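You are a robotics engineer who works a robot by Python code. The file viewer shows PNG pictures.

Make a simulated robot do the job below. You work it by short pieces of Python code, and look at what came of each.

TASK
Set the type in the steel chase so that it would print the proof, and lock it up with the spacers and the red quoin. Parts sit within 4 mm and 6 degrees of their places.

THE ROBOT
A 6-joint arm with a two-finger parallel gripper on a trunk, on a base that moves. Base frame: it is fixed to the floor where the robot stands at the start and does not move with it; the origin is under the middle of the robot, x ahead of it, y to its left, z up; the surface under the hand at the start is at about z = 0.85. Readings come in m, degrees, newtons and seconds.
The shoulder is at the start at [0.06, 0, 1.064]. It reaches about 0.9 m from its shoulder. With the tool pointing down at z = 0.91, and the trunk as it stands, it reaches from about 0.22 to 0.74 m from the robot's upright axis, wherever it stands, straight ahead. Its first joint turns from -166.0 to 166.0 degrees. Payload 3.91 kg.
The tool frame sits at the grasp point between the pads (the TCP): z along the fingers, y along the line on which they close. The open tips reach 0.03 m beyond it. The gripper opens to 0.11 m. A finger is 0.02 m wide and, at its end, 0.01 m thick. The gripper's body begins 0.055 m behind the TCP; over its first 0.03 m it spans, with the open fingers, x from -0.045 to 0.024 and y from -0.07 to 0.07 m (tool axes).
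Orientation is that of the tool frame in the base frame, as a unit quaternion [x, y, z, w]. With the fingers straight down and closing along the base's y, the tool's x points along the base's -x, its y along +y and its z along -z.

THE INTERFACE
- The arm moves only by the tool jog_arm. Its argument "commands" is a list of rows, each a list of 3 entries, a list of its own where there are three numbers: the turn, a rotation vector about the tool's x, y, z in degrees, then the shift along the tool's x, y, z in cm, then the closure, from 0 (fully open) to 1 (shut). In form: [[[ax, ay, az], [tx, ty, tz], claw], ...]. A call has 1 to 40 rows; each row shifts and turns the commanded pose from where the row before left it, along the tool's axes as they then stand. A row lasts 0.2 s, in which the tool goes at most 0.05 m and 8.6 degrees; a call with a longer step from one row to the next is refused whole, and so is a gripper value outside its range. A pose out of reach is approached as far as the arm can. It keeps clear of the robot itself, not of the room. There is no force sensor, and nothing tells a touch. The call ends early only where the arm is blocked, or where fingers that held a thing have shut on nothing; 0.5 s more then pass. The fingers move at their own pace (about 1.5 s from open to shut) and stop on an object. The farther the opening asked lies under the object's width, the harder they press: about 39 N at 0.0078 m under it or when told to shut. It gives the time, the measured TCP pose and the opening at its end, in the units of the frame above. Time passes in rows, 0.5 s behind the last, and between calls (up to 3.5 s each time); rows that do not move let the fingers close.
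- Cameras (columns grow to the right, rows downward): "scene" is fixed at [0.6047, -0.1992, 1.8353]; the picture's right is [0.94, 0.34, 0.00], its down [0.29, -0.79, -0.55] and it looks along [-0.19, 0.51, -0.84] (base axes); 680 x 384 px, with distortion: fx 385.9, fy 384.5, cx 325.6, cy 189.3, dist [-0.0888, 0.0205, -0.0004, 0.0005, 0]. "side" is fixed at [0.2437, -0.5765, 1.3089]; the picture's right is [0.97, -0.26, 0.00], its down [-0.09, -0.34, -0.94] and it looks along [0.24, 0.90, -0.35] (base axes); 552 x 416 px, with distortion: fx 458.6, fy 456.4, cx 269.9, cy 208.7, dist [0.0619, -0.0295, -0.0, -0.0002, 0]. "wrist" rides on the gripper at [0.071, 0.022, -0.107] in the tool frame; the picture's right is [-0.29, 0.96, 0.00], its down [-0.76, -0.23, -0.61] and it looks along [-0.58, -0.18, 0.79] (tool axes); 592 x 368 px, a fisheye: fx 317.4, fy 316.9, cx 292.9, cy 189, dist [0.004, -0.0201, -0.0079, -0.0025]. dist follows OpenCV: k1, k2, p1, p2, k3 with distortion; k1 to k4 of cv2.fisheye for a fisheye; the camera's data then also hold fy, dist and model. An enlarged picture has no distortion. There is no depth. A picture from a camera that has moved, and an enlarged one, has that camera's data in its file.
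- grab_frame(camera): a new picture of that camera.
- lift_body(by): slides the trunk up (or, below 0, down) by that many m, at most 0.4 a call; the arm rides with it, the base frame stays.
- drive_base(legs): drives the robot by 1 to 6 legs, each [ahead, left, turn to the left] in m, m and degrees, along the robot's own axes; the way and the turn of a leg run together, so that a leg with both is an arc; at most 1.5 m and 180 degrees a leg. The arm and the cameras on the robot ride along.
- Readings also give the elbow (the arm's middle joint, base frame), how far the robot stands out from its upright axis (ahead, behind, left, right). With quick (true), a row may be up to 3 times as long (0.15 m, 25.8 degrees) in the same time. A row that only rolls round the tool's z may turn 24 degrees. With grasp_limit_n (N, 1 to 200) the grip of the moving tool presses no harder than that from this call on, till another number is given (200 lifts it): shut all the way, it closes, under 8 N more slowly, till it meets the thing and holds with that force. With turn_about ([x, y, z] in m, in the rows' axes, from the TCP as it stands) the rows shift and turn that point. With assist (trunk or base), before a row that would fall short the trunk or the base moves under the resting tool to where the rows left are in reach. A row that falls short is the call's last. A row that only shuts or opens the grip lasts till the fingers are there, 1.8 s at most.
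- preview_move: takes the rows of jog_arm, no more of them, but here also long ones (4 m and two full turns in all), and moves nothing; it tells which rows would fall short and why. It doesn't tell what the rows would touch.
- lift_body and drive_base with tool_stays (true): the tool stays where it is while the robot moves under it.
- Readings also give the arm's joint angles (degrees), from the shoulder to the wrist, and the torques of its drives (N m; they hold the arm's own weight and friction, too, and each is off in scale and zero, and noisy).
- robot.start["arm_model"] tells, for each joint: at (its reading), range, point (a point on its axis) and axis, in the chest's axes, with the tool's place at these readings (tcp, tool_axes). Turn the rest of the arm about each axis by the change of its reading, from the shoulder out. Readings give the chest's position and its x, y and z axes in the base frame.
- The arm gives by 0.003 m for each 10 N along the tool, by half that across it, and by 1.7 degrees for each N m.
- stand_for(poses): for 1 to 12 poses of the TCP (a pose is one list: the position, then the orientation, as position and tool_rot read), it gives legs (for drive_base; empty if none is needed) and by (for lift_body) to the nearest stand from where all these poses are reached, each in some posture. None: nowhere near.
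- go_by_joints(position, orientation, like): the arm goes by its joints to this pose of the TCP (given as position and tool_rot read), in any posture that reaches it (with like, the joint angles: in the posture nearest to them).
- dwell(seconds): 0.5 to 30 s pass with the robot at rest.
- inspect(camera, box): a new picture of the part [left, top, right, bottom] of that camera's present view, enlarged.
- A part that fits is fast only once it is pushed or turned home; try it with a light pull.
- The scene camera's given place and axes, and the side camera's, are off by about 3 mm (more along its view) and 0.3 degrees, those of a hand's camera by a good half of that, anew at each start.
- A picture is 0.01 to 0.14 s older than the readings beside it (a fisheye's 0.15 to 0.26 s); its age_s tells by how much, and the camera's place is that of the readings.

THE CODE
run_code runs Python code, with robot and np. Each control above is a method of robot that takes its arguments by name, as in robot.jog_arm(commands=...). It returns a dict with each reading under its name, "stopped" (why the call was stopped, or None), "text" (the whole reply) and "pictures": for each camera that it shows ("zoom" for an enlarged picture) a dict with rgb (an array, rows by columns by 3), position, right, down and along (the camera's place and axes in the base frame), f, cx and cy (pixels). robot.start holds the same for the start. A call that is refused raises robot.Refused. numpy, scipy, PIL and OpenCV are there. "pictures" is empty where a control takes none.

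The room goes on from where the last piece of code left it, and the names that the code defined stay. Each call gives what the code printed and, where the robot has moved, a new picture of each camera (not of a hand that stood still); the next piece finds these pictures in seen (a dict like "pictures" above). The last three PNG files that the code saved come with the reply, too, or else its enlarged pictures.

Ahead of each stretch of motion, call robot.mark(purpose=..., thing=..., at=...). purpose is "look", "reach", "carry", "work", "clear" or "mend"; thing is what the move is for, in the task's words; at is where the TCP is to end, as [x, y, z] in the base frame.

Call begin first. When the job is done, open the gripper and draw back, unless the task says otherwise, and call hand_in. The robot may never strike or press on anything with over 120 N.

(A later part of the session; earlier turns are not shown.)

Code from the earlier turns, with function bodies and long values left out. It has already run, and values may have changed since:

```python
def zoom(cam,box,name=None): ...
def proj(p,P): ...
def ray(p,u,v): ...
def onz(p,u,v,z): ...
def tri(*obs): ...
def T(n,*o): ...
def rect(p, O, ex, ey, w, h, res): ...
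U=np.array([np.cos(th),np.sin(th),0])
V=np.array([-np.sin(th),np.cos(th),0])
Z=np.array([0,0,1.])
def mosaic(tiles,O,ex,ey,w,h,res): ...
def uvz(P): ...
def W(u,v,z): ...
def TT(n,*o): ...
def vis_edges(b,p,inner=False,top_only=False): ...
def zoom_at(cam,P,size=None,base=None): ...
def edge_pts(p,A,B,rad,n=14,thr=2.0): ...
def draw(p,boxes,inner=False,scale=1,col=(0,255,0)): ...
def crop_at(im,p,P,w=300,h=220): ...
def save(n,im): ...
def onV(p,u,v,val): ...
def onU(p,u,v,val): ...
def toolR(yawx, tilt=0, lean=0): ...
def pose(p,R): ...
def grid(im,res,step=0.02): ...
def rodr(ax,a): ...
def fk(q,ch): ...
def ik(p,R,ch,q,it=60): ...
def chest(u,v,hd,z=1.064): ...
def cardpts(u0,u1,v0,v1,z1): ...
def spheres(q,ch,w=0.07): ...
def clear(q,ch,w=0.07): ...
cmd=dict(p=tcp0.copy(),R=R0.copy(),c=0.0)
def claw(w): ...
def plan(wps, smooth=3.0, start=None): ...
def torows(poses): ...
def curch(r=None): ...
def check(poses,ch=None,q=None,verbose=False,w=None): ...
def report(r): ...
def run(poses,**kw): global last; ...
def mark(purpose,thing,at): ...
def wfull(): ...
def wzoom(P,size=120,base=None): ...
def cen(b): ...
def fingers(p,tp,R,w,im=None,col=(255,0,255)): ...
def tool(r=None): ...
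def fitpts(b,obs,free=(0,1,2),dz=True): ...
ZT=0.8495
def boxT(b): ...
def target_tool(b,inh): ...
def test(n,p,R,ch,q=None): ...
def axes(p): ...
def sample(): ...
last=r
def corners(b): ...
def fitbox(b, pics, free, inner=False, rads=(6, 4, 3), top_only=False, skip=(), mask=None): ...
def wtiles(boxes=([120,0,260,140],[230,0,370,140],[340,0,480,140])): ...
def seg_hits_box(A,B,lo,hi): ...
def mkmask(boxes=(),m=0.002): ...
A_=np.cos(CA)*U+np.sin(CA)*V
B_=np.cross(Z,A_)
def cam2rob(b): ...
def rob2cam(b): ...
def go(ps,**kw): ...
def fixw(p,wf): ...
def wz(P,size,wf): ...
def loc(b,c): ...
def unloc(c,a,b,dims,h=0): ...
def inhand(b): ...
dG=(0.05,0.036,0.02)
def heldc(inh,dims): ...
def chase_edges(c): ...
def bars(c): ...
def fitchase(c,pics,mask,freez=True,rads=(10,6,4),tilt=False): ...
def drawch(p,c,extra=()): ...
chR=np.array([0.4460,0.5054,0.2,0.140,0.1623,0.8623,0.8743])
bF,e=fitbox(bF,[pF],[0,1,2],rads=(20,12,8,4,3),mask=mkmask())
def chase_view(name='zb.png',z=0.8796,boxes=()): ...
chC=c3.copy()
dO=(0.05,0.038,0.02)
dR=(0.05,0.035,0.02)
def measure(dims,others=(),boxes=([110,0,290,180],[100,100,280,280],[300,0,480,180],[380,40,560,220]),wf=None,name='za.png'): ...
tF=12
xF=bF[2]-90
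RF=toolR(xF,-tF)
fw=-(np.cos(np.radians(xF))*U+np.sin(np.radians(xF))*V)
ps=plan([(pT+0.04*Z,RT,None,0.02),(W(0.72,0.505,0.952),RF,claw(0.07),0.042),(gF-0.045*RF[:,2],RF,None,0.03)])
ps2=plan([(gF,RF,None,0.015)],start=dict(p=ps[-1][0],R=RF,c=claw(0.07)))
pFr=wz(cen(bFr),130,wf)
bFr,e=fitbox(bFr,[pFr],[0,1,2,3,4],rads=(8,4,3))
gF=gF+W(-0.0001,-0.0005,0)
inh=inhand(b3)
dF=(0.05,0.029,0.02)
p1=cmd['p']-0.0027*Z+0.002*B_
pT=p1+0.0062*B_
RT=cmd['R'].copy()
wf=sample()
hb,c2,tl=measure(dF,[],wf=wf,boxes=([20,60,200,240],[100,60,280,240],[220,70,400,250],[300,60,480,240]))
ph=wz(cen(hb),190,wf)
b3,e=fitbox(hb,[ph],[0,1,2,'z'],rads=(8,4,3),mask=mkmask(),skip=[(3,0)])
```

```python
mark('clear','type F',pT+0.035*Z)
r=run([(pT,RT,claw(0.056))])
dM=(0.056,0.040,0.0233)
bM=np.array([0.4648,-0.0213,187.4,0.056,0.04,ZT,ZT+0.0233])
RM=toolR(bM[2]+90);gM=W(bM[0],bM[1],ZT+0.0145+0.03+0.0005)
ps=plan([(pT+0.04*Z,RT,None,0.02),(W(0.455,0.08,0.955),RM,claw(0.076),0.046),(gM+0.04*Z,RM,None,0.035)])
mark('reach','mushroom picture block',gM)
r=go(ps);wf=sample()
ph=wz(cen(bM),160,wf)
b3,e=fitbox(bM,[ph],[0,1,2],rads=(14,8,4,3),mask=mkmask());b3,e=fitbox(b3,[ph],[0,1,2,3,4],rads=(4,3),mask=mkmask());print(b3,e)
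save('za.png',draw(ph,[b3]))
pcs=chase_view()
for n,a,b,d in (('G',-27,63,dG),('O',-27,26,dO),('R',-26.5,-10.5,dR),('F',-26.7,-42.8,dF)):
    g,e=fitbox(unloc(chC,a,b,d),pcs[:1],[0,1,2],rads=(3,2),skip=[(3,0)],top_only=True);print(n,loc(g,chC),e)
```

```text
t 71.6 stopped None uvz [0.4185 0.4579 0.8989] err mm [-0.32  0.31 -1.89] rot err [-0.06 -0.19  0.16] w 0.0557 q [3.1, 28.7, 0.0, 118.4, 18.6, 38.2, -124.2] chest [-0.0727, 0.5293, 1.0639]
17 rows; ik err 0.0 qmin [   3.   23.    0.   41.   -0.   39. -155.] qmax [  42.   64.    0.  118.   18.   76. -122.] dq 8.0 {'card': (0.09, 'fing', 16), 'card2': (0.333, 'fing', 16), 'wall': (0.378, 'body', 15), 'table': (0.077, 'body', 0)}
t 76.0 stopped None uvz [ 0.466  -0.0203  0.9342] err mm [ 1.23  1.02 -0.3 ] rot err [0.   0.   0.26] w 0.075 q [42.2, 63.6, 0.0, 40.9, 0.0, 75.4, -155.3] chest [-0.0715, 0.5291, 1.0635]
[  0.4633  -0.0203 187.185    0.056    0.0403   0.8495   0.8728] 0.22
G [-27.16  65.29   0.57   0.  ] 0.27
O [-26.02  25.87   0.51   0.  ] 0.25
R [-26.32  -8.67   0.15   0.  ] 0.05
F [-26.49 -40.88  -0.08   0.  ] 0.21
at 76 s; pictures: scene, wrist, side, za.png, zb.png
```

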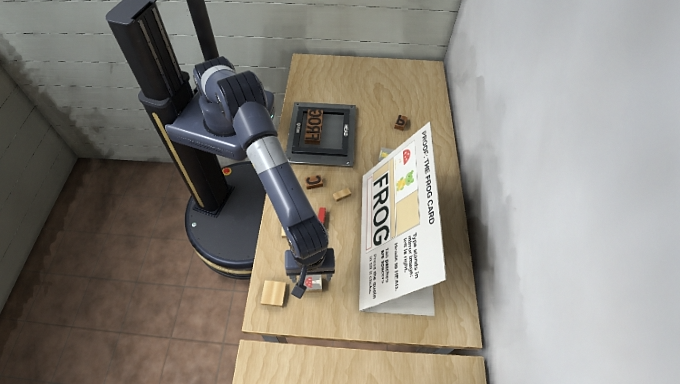

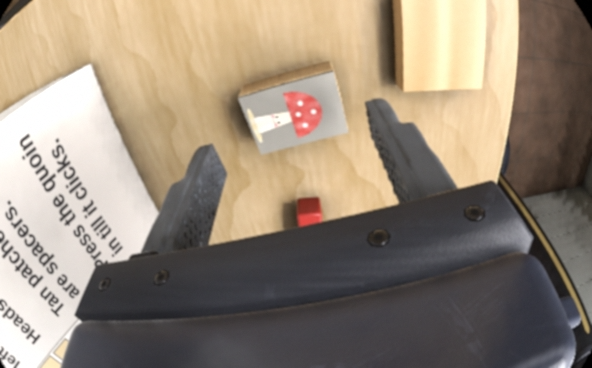

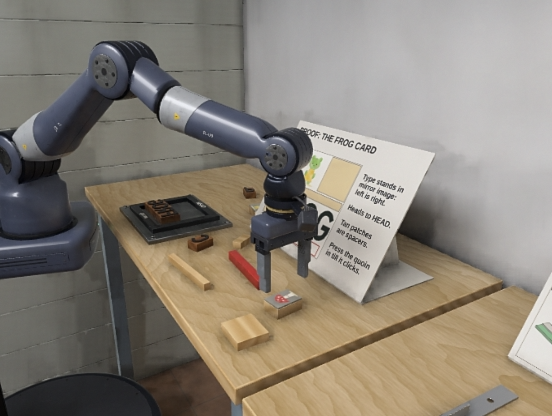

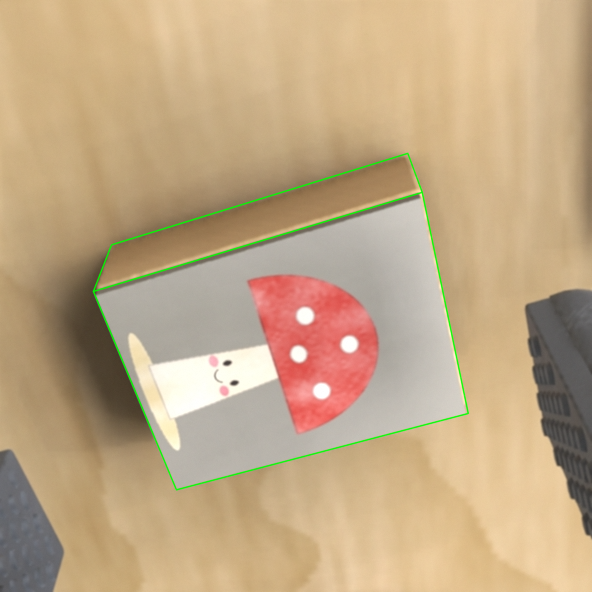

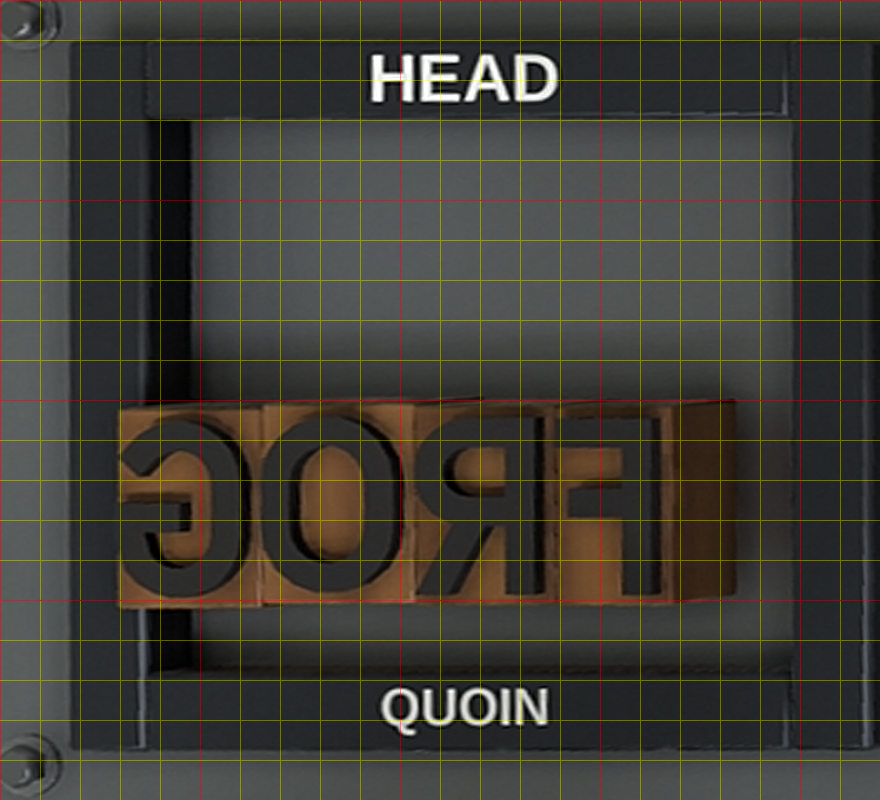

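```python
bM=b3.copy();bM[3:5]=dM[:2]
bB=np.array([0.369,-0.0545,-1,0.056,0.062,ZT,ZT+0.015]);pB=wz(cen(bB),130,wf)
bB,e=fitbox(bB,[pB],[0,1,2],rads=(20,12,8,4,3));print('big',bB,e)
RM=toolR(bM[2]+90);gM=W(bM[0],bM[1],ZT+0.0145+0.03)
r=go(plan([(gM,RM,None,0.016)],smooth=2)+[(gM,RM,1.0)],grasp_limit_n=20);wf=sample()
ph=wz(cen(bM),200,wf)
b3,e=fitbox(bM,[ph],[0,1,2],rads=(14,8,4,3),mask=mkmask());print(b3,e)
b4,e=fitbox(b3,[ph],[0,1,2,'z'],rads=(4,3),mask=mkmask());print(b4,e)
inh=inhand(b3);print(inh)
save('zc.png',np.hstack([draw(pB,[bB]),draw(ph,[b3])]))
assert 0.053<last['gripper_width']<0.0565
pT,RT=target_tool(unloc(chR,40.6,-57.5,dM,15),inh)
mark('carry','mushroom picture block',pT-0.015*Z-0.0035*B_+0.0014*A_)
r=go(plan([(gM+0.05*Z,RM,None,0.022),(W(0.465,0.22,0.955),toolR(184),None,0.04),(pT+0.03*Z,RT,None,0.04),(pT,RT,None,0.014)]));wf=sample()
hb,c2,tl=measure(dM,[('R',-26.5,-10.5,dR),('F',-26.7,-42.8,dF),('O',-26,26,dO)],wf=wf,boxes=([0,60,180,240],[70,60,250,240],[220,0,400,180],[250,60,430,240]))
```

```text
big [ 0.3675 -0.0534 -1.7779  0.056   0.062   0.8495  0.8645] 0.93
6 rows; ik err 0.0 qmin [  42.   64.    0.   41.   -0.   71. -155.] qmax [  42.   66.    0.   43.   -0.   75. -155.] dq 2.0 {'card': (0.073, 'fing', 4), 'card2': (0.329, 'fing', 3), 'wall': (0.378, 'body', 0), 'table': (0.071, 'body', 4)}
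t 78.6 stopped None uvz [ 0.4648 -0.0207  0.8926] err mm [ 1.51 -0.38 -1.4 ] rot err [-0.02 -0.32 -0.1 ] w 0.055 q [42.4, 66.2, 0.0, 42.9, 0.3, 70.6, -155.1] chest [-0.0715, 0.529, 1.0635]
[  0.4635  -0.021  187.1056   0.056    0.04     0.8495   0.8728] 0.38
[  0.4636  -0.0208 187.0466   0.056    0.04     0.8493   0.8726] 0.44
(array([ 0.0007, -0.0002,  0.0445]), array([[-0.0014,  1.    ,  0.    ],
       [ 1.    ,  0.0014,  0.    ],
       [ 0.    ,  0.    , -1.    ]]))
30 rows; ik err 0.0 qmin [  -5.   26.    0.   42.   -0.   43. -155.] qmax [ 42.  66.   0. 107.  -0.  75.  79.] dq 11.0 {'card': (0.081, 'fing', 0), 'card2': (0.331, 'cam', 0), 'wall': (0.355, 'body', 26), 'table': (0.073, 'body', 0)}
t 85.7 stopped None uvz [0.4879 0.4471 0.9217] err mm [ 0.96 -0.27 -0.1 ] rot err [-0.02 -0.16  0.07] w 0.055 q [-5.0, 30.3, 0.0, 107.1, -0.1, 42.4, 79.3] chest [-0.0726, 0.5294, 1.0644]
chase [0.4455 0.5049 0.3775 0.14   0.1623 0.8635 0.8755] {(0, 1, 2): (23, 0.5), (0, 2, 3): (89, -0.6), (0, 5, 6): (21, 0.3), (0, 6, 7): (8, 2.6), (1, 1, 2): (16, -1.6), (1, 2, 3): (79, 0.2), (0, 0, 1): (20, -1.4), (0, 4, 5): (20, 1.3), (1, 0, 1): (23, -0.3)}
held [ 40.89 -57.17  -0.18  13.82]
R [-27.01 -11.12   0.03   0.  ] 0.24
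F [-27.12 -43.27   0.07   0.  ] 0.06
O [-26.53  25.76   0.24   0.  ] 0.05
at 86 s; pictures: scene, wrist, side, zc.png, za.png
```

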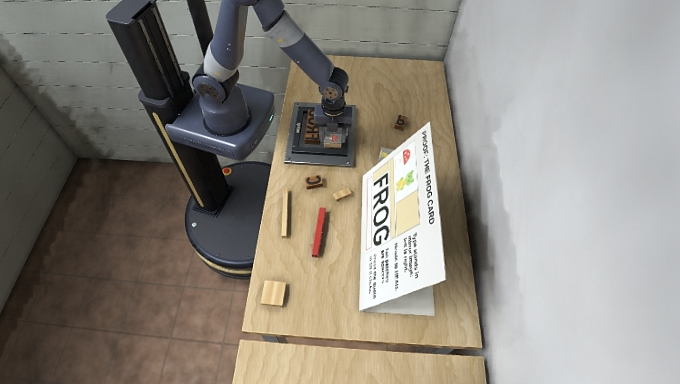

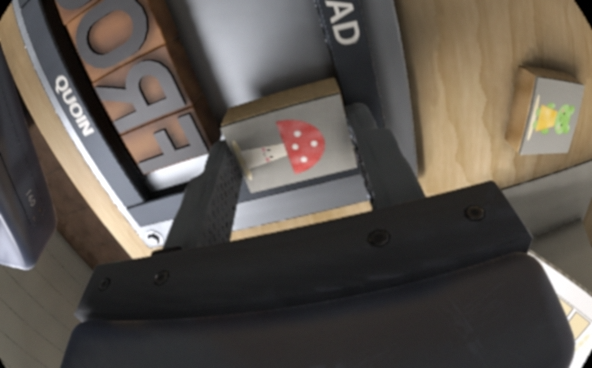

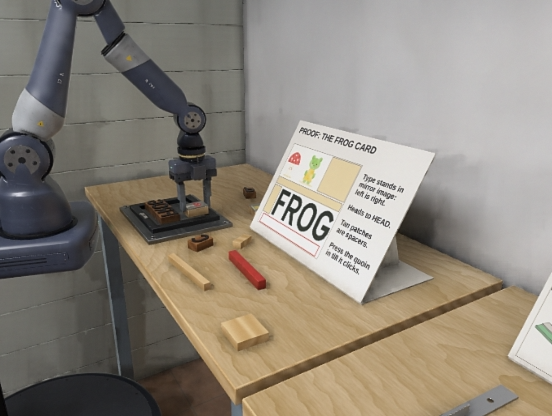

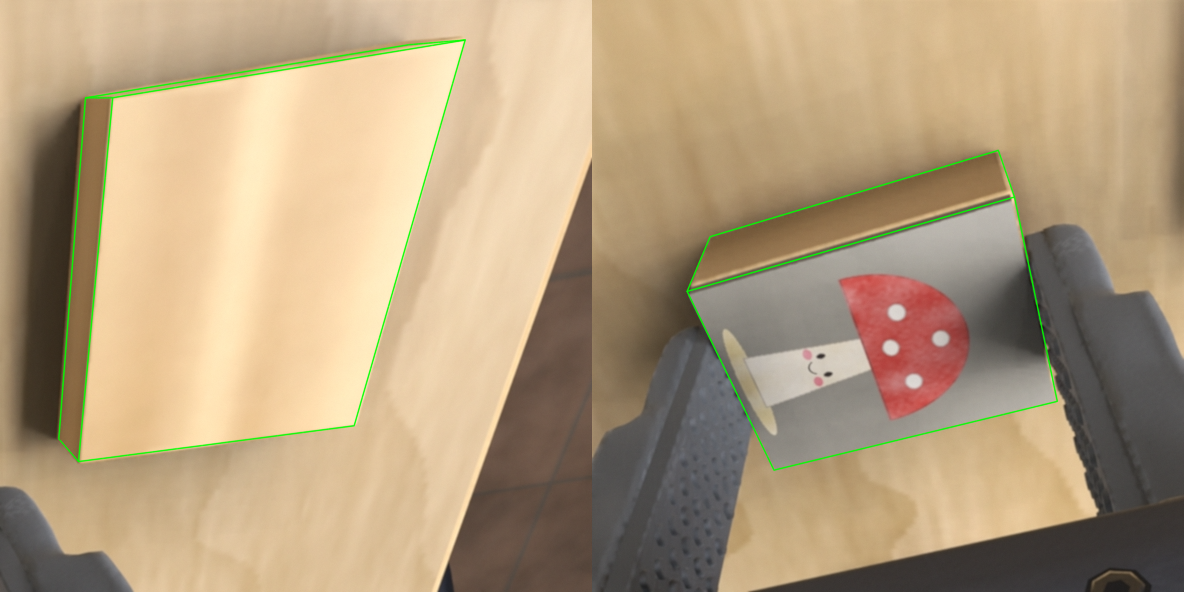

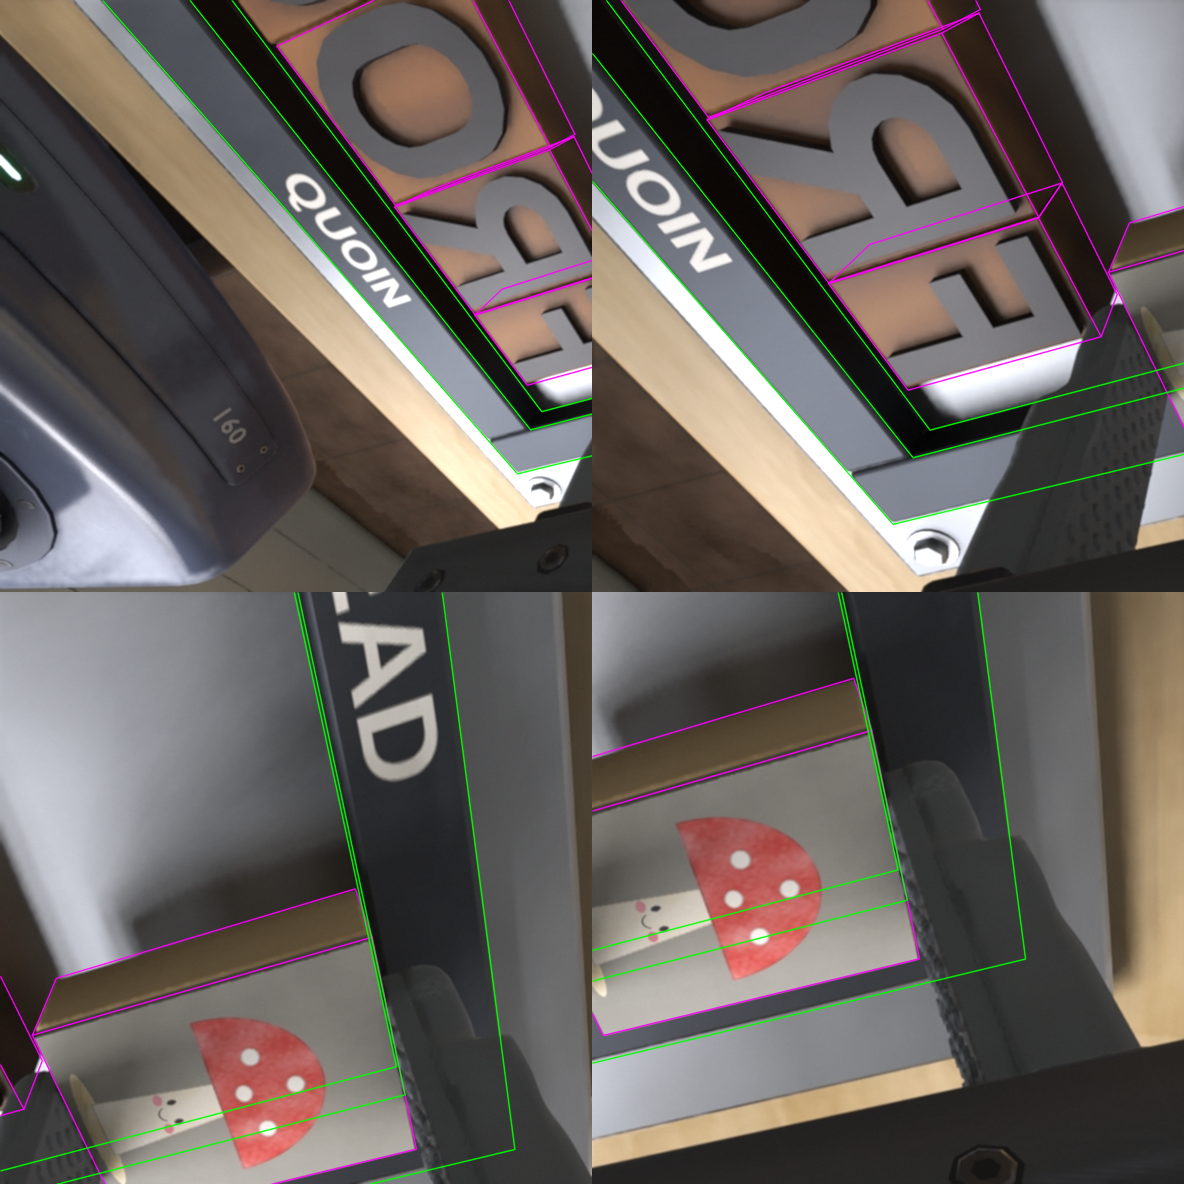

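```python
p0=cmd['p'].copy();RT=rodr(Z,np.radians(0.1))@cmd['R']
pT=p0-0.0137*Z+0.0015*A_-0.0040*B_
r=run(plan([(p0-0.001*Z-0.0008*A_,RT,None,0.003),(p0-0.011*Z-0.0008*A_,RT,None,0.007),(pT,RT,None,0.003)],smooth=1.5));wf=sample()
hb,c2,tl=measure(dM,[('R',-26.5,-10.5,dR),('F',-26.7,-42.8,dF)],wf=wf,boxes=([0,60,180,240],[70,60,250,240],[220,0,400,180],[250,60,430,240]))
pcs=chase_view()
```

```text
t 87.0 stopped None uvz [0.4889 0.444  0.9062] err mm [ 0.45  0.64 -1.9 ] rot err [ 0.09  0.07 -0.19] w 0.055 q [-4.6, 32.5, 0.0, 106.9, 0.2, 40.5, 78.8] chest [-0.0728, 0.5297, 1.0644]
chase [0.4467 0.5044 0.5529 0.14   0.1623 0.8625 0.8745] {(0, 1, 2): (24, 0.7), (0, 2, 3): (81, -0.9), (0, 5, 6): (24, 1.2), (0, 6, 7): (19, -2.9), (1, 1, 2): (42, -0.6), (1, 2, 3): (74, 0.4), (0, 0, 1): (21, -1.9), (0, 4, 5): (20, 1.4), (1, 0, 1): (25, -0.4)}
held [ 41.04 -60.79  -0.25   1.12]
R [-27.11 -10.75   0.05   0.  ] 0.33
F [-27.21 -43.69  -0.05   0.  ] 0.01
at 87 s; pictures: scene, wrist, side, za.png, zb.png
```

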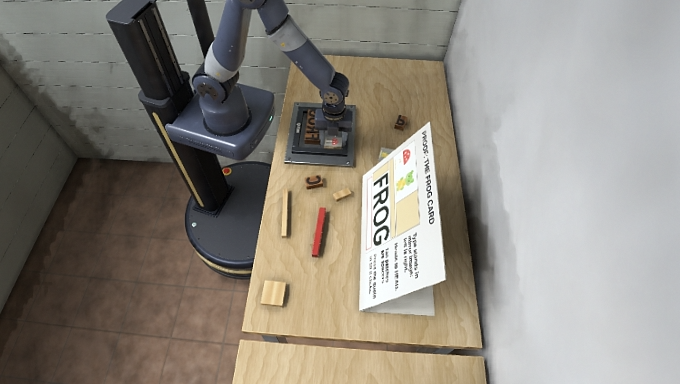

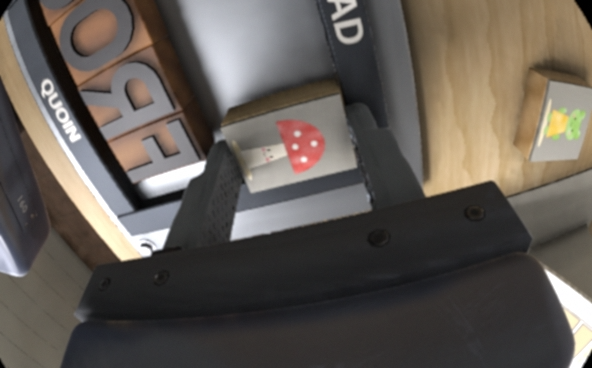

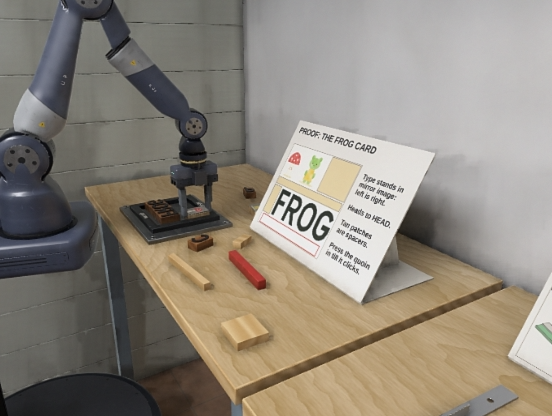

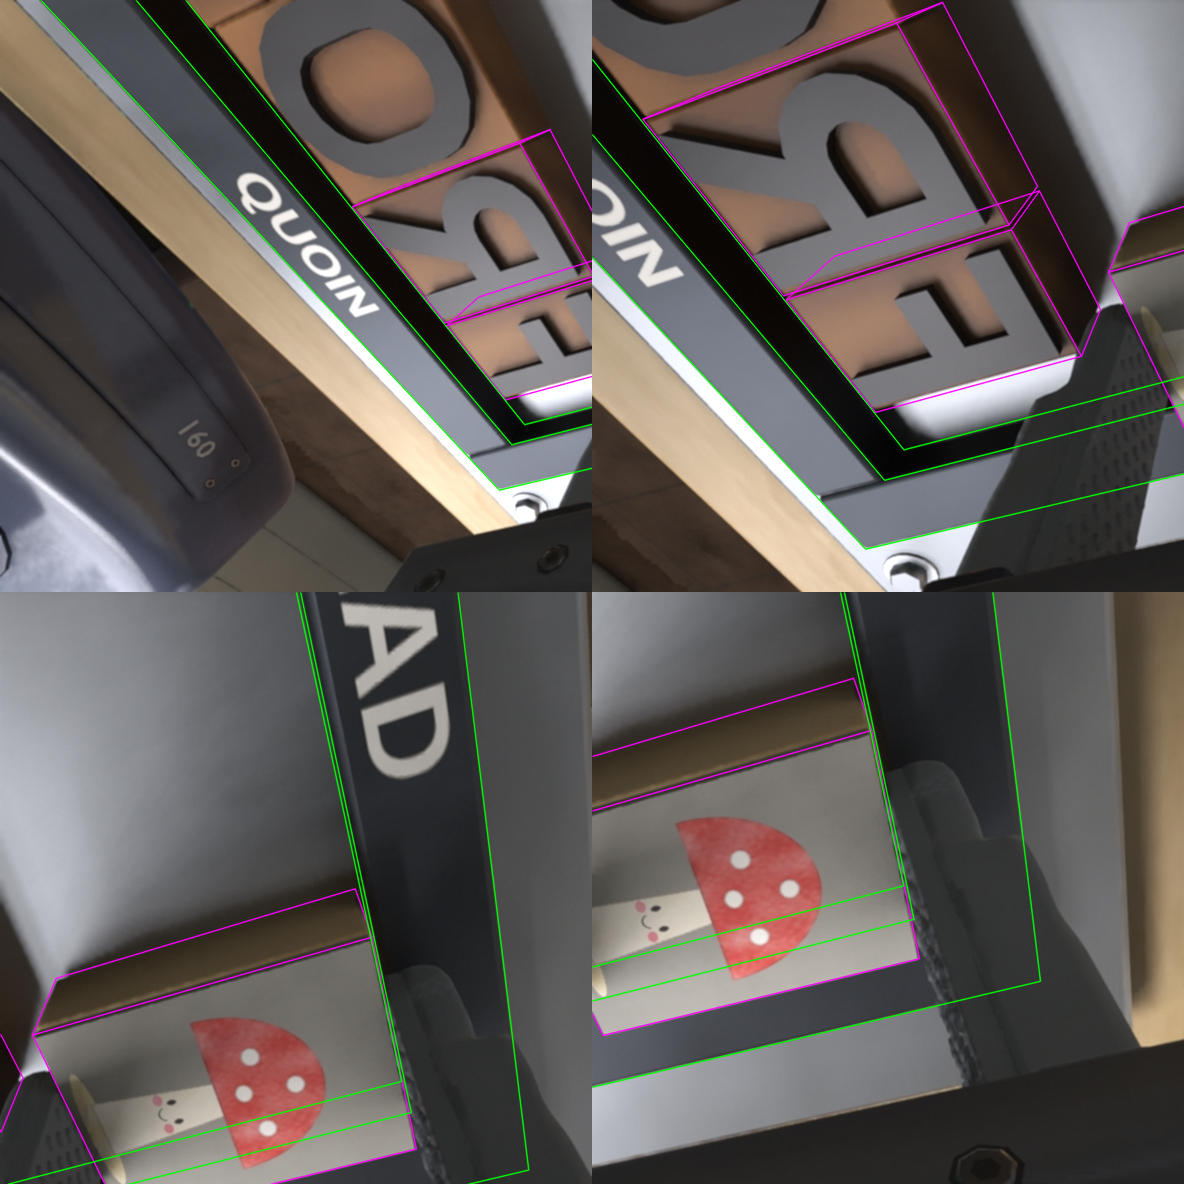

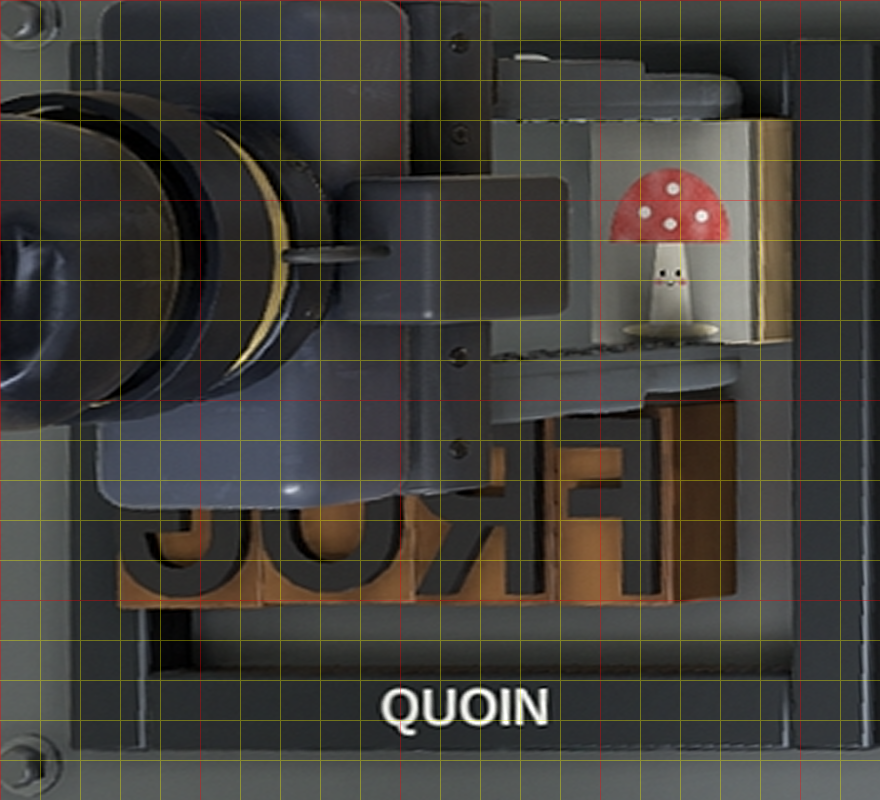

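```python
pT=cmd['p']-0.0009*Z+0.0011*A_
r=run([(pT,RT,1.0)])
mark('clear','mushroom picture block',pT+0.03*Z)
r=run([(pT,RT,claw(0.0605))])
dFr=(0.056,0.058,0.0233);bFr[3:5]=dFr[:2]
RFr=toolR(bFr[2]+90);gFr=W(bFr[0],bFr[1],ZT+0.0145+0.03)
ps=plan([(pT+0.028*Z,RT,None,0.016),(gFr+0.045*Z-0.03*U+0.005*V,RFr,claw(0.074),0.035),(gFr+0.03*Z,RFr,None,0.02)])
mark('reach','frog picture block',gFr)
r=go(ps);wf=sample()
ph=wz(cen(bFr),180,wf)
b3,e=fitbox(bFr,[ph],[0,1,2],rads=(14,8,4,3),mask=mkmask());b3,e=fitbox(b3,[ph],[0,1,2,3,4],rads=(4,3),mask=mkmask());print(b3,e)
save('za.png',draw(ph,[b3]))
pcs=chase_view()
```

```text
t 87.4 stopped None uvz [0.489 0.444 0.906] err mm [-0.55  0.6  -1.2 ] rot err [ 0.09  0.07 -0.19] w 0.055 q [-4.5, 32.7, 0.0, 106.8, 0.2, 40.7, 78.7] chest [-0.073, 0.5298, 1.0645]
t 88.1 stopped None uvz [0.4908 0.4425 0.9062] err mm [ 1.23 -0.83 -1.  ] rot err [-0.18 -0.14  0.22] w 0.0602 q [-4.6, 32.8, 0.0, 106.7, -0.2, 40.2, 78.7] chest [-0.0726, 0.5295, 1.0644]
11 rows; ik err 0.0 qmin [-5. 30.  0. 68. -0. 41. 79.] qmax [ -5.  51.   0. 107.  -0.  61.  90.] dq 7.0 {'card': (0.022, 'box', 9), 'card2': (0.666, 'box', 9), 'wall': (0.179, 'body', 10), 'table': (0.085, 'body', 0)}
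t 90.7 stopped None uvz [0.6643 0.4121 0.9227] err mm [ 1.03  0.76 -1.3 ] rot err [-0.13 -0.22 -0.02] w 0.0744 q [-4.7, 50.8, 0.0, 68.1, -0.1, 60.8, 90.0] chest [-0.0721, 0.5295, 1.0644]
[  0.665    0.4122 -10.9697   0.0558   0.0579   0.8495   0.8728] 0.26
at 91 s; pictures: scene, wrist, side, za.png, zb.png
```

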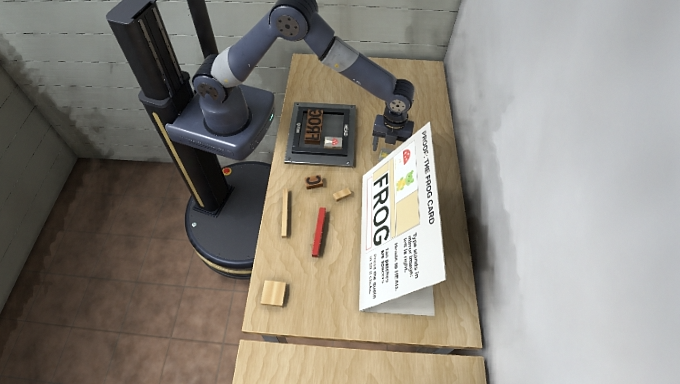

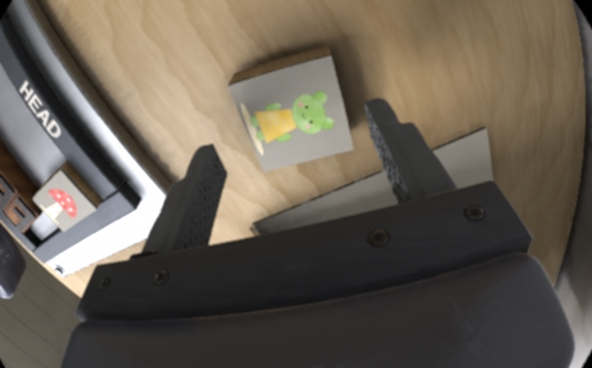

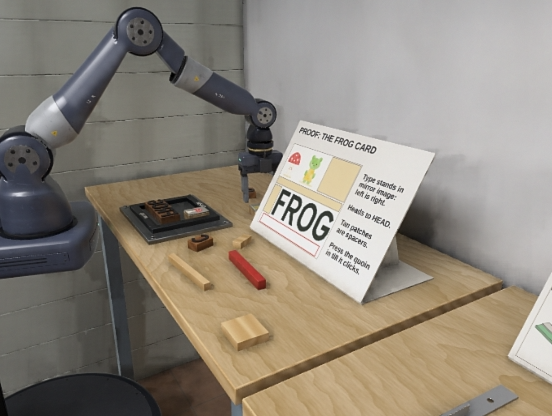

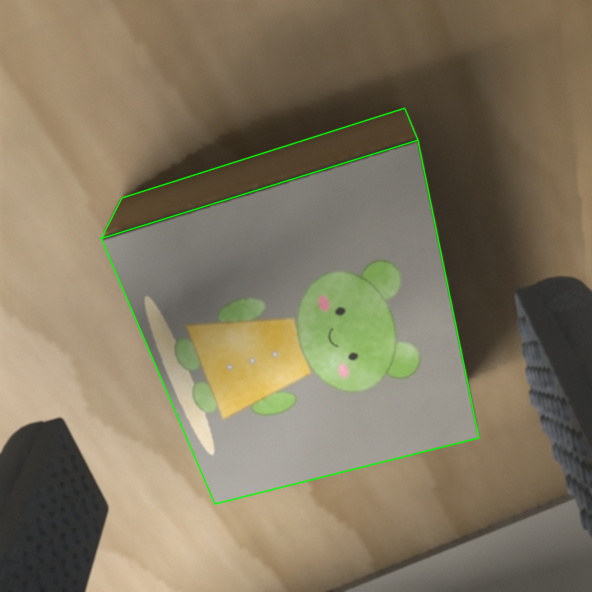

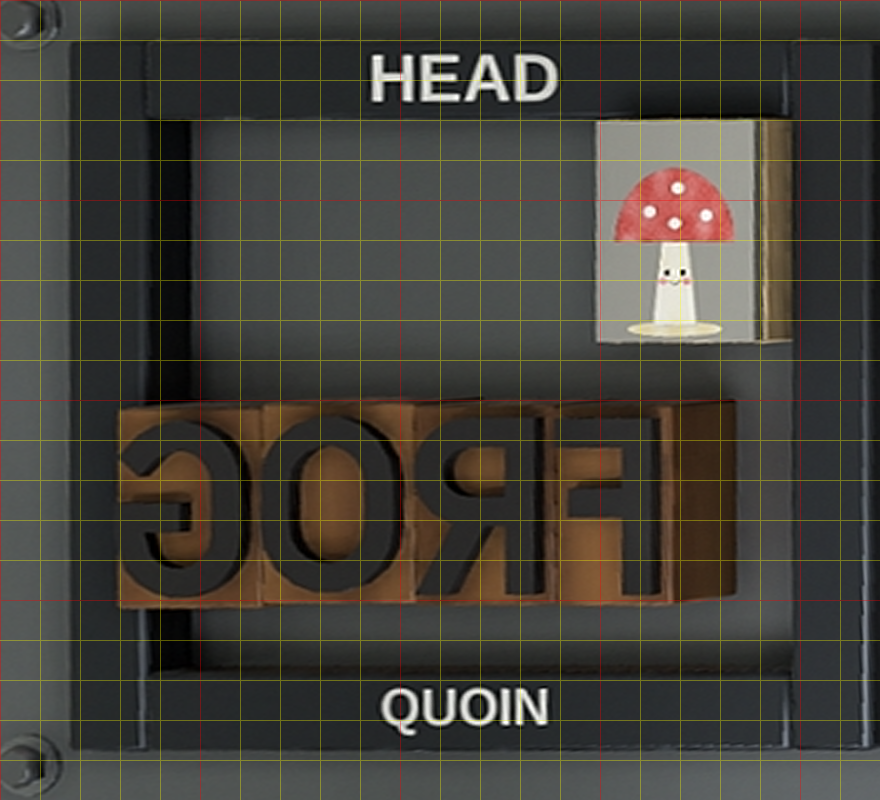

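```python
bFr=b3.copy();bFr[3:5]=dFr[:2]
RFr=toolR(bFr[2]+90);gFr=W(bFr[0],bFr[1],ZT+0.0145+0.03+0.0005)
r=go(plan([(gFr,RFr,None,0.016)],smooth=2)+[(gFr,RFr,1.0)],grasp_limit_n=20);wf=sample()
ph=wz(cen(bFr),210,wf)
b3,e=fitbox(bFr,[ph],[0,1,2,'z'],rads=(14,8,4,3),mask=mkmask());print(b3,e)
inh=inhand(b3);print(inh)
save('zc.png',draw(ph,[b3]))
assert 0.053<last['gripper_width']<0.0565
pT,RT=target_tool(unloc(chR,40.3,-8.5,dFr,15.5),inh)
mark('carry','frog picture block',pT-0.015*Z-0.0035*B_+0.0017*A_)
r=go(plan([(gFr+0.05*Z+0.004*V,RFr,None,0.022),(pT+0.03*Z,RT,None,0.036),(pT,RT,None,0.014)]));wf=sample()
hb,c2,tl=measure(dFr,[('R',-26.5,-10.5,dR),('F',-26.7,-42.8,dF),('O',-26,26,dO)],wf=wf,boxes=([10,0,190,180],[70,100,250,280],[220,0,400,180],[280,70,460,250]))
pcs=chase_view()
```

```text
5 rows; ik err 0.0 qmin [-5. 51.  0. 68. -0. 58. 90.] qmax [-5. 54.  0. 68. -0. 61. 90.] dq 1.0 {'card': (0.02, 'box', 1), 'card2': (0.665, 'box', 1), 'wall': (0.178, 'body', 2), 'table': (0.071, 'body', 3)}
t 92.8 stopped None uvz [0.6656 0.4115 0.8944] err mm [ 0.56 -0.74 -0.1 ] rot err [-0.17 -0.38 -0.07] w 0.0553 q [-4.8, 53.7, 0.0, 68.4, -0.1, 57.4, 90.4] chest [-0.0721, 0.5295, 1.0644]
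[  0.6648   0.4129 -11.1291   0.056    0.058    0.8495   0.8728] 0.5
(array([ 0.0006, -0.0004,  0.045 ]), array([[-0.0028,  1.    ,  0.    ],
       [ 1.    ,  0.0028,  0.    ],
       [ 0.    ,  0.    , -1.    ]]))
13 rows; ik err 0.0 qmin [-13.  27.   0.  68.  -0.  42.  87.] qmax [ -5.  54.   0. 108.  -0.  62.  91.] dq 8.0 {'card': (0.02, 'box', 0), 'card2': (0.665, 'box', 0), 'wall': (0.178, 'body', 0), 'table': (0.073, 'body', 0)}
t 95.6 stopped None uvz [0.4874 0.4968 0.9222] err mm [ 0.71  0.38 -0.65] rot err [-0.04 -0.32  0.08] w 0.0552 q [-12.8, 29.5, 0.0, 108.2, -0.1, 41.9, 86.9] chest [-0.0726, 0.5296, 1.0644]
chase [0.4454 0.5066 0.0348 0.14   0.1623 0.8611 0.8731] {(0, 2, 3): (66, 2.1), (0, 3, 0): (54, 1.2), (0, 6, 7): (15, -2.0), (0, 7, 4): (41, 1.1), (1, 2, 3): (65, -0.3), (1, 3, 0): (53, -0.3), (0, 0, 1): (12, -2.1), (0, 4, 5): (13, 0.9), (1, 0, 1): (22, -0.0)}
held [40.88 -9.62  0.17 16.67]
R not seen
F not seen
O [-26.26  26.59  -0.19   0.  ] 0.32
at 96 s; pictures: scene, wrist, side, zc.png, za.png, zb.png
```

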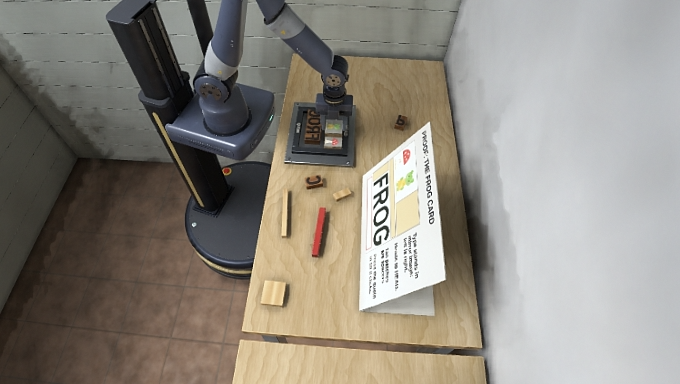

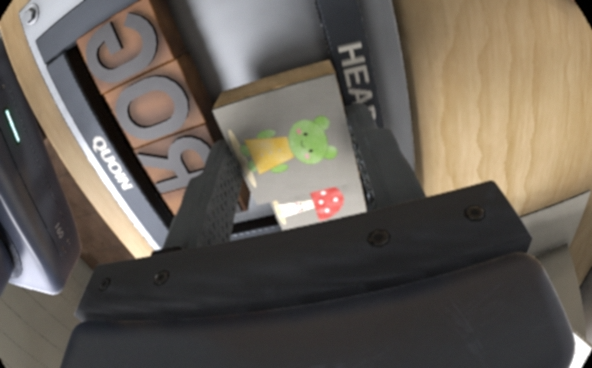

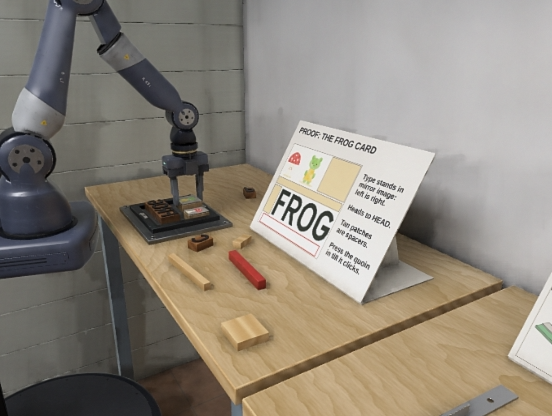

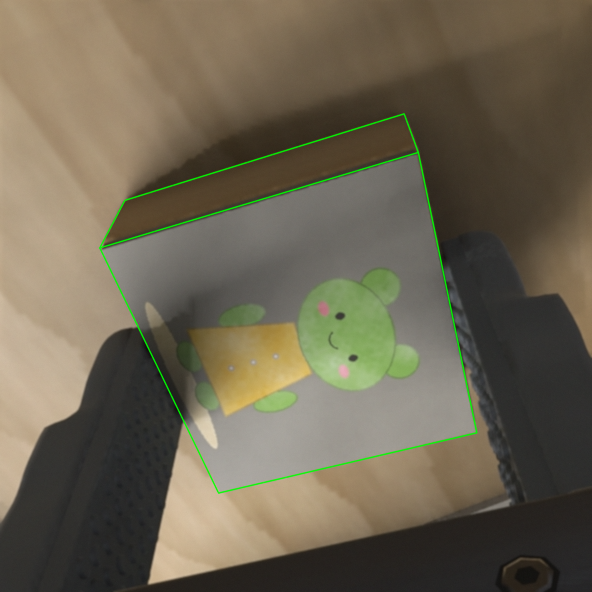

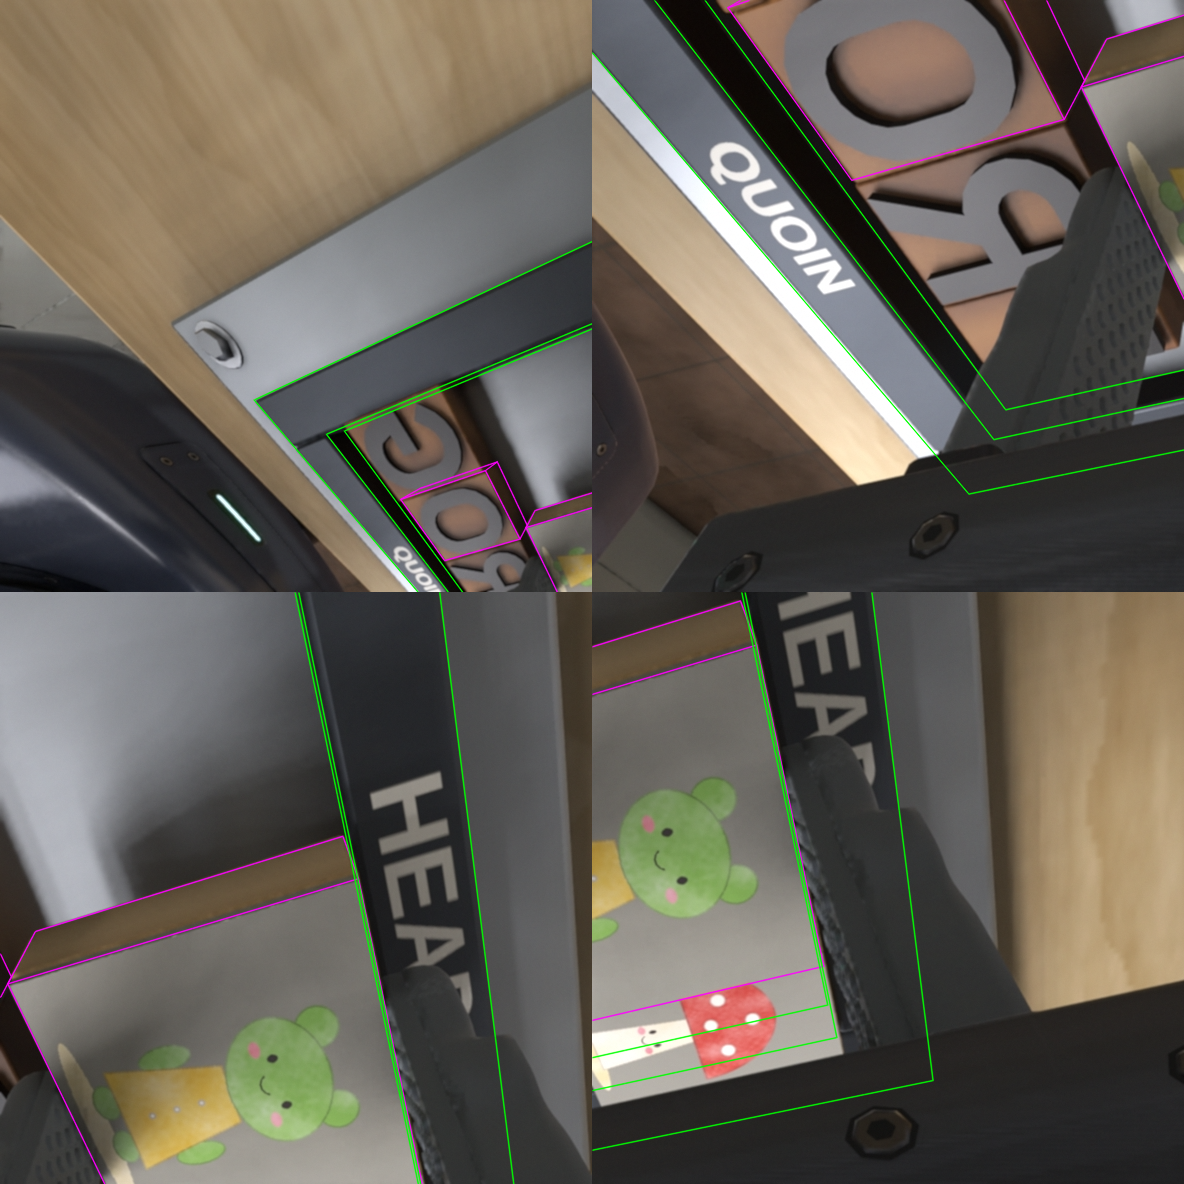

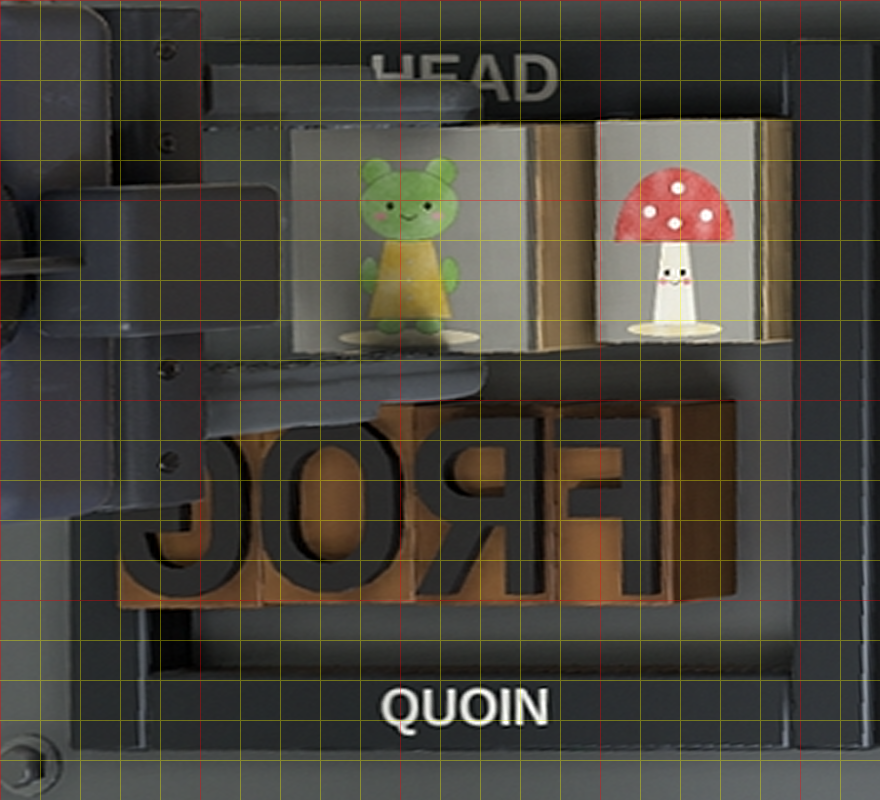

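```python
p0=cmd['p'].copy();RT=cmd['R'].copy()
pT=p0-0.0157*Z+0.0021*A_-0.0034*B_
r=run(plan([(p0-0.002*Z-0.0005*A_,RT,None,0.004),(p0-0.013*Z-0.0005*A_,RT,None,0.007),(pT,RT,None,0.003)],smooth=1.5));wf=sample()
hb,c2,tl=measure(dFr,[('O',-26,26,dO)],wf=wf,boxes=([10,0,190,180],[70,100,250,280],[220,0,400,180],[280,70,460,250]),name='zc.png')
pcs=chase_view()
```

```text
t 97.0 stopped None uvz [0.4882 0.4932 0.9066] err mm [-0.66  0.13 -0.55] rot err [ 0.05 -0.25 -0.01] w 0.0552 q [-12.2, 31.9, 0.0, 108.2, 0.0, 39.7, 86.4] chest [-0.0729, 0.5299, 1.0645]
chase [0.4466 0.5059 0.329  0.14   0.1623 0.8626 0.8746] {(0, 2, 3): (40, 1.8), (0, 3, 0): (35, 2.2), (0, 6, 7): (36, -0.8), (0, 7, 4): (49, 0.5), (1, 2, 3): (52, 0.4), (1, 3, 0): (54, -0.7), (0, 0, 1): (13, -1.6), (0, 4, 5): (12, 1.2), (1, 0, 1): (24, -0.3)}
held [ 41.77 -12.51  -0.13  -0.54]
O [-26.54  26.36  -0.06   0.  ] 0.28
at 97 s; pictures: scene, wrist, side, zc.png, zb.png
```

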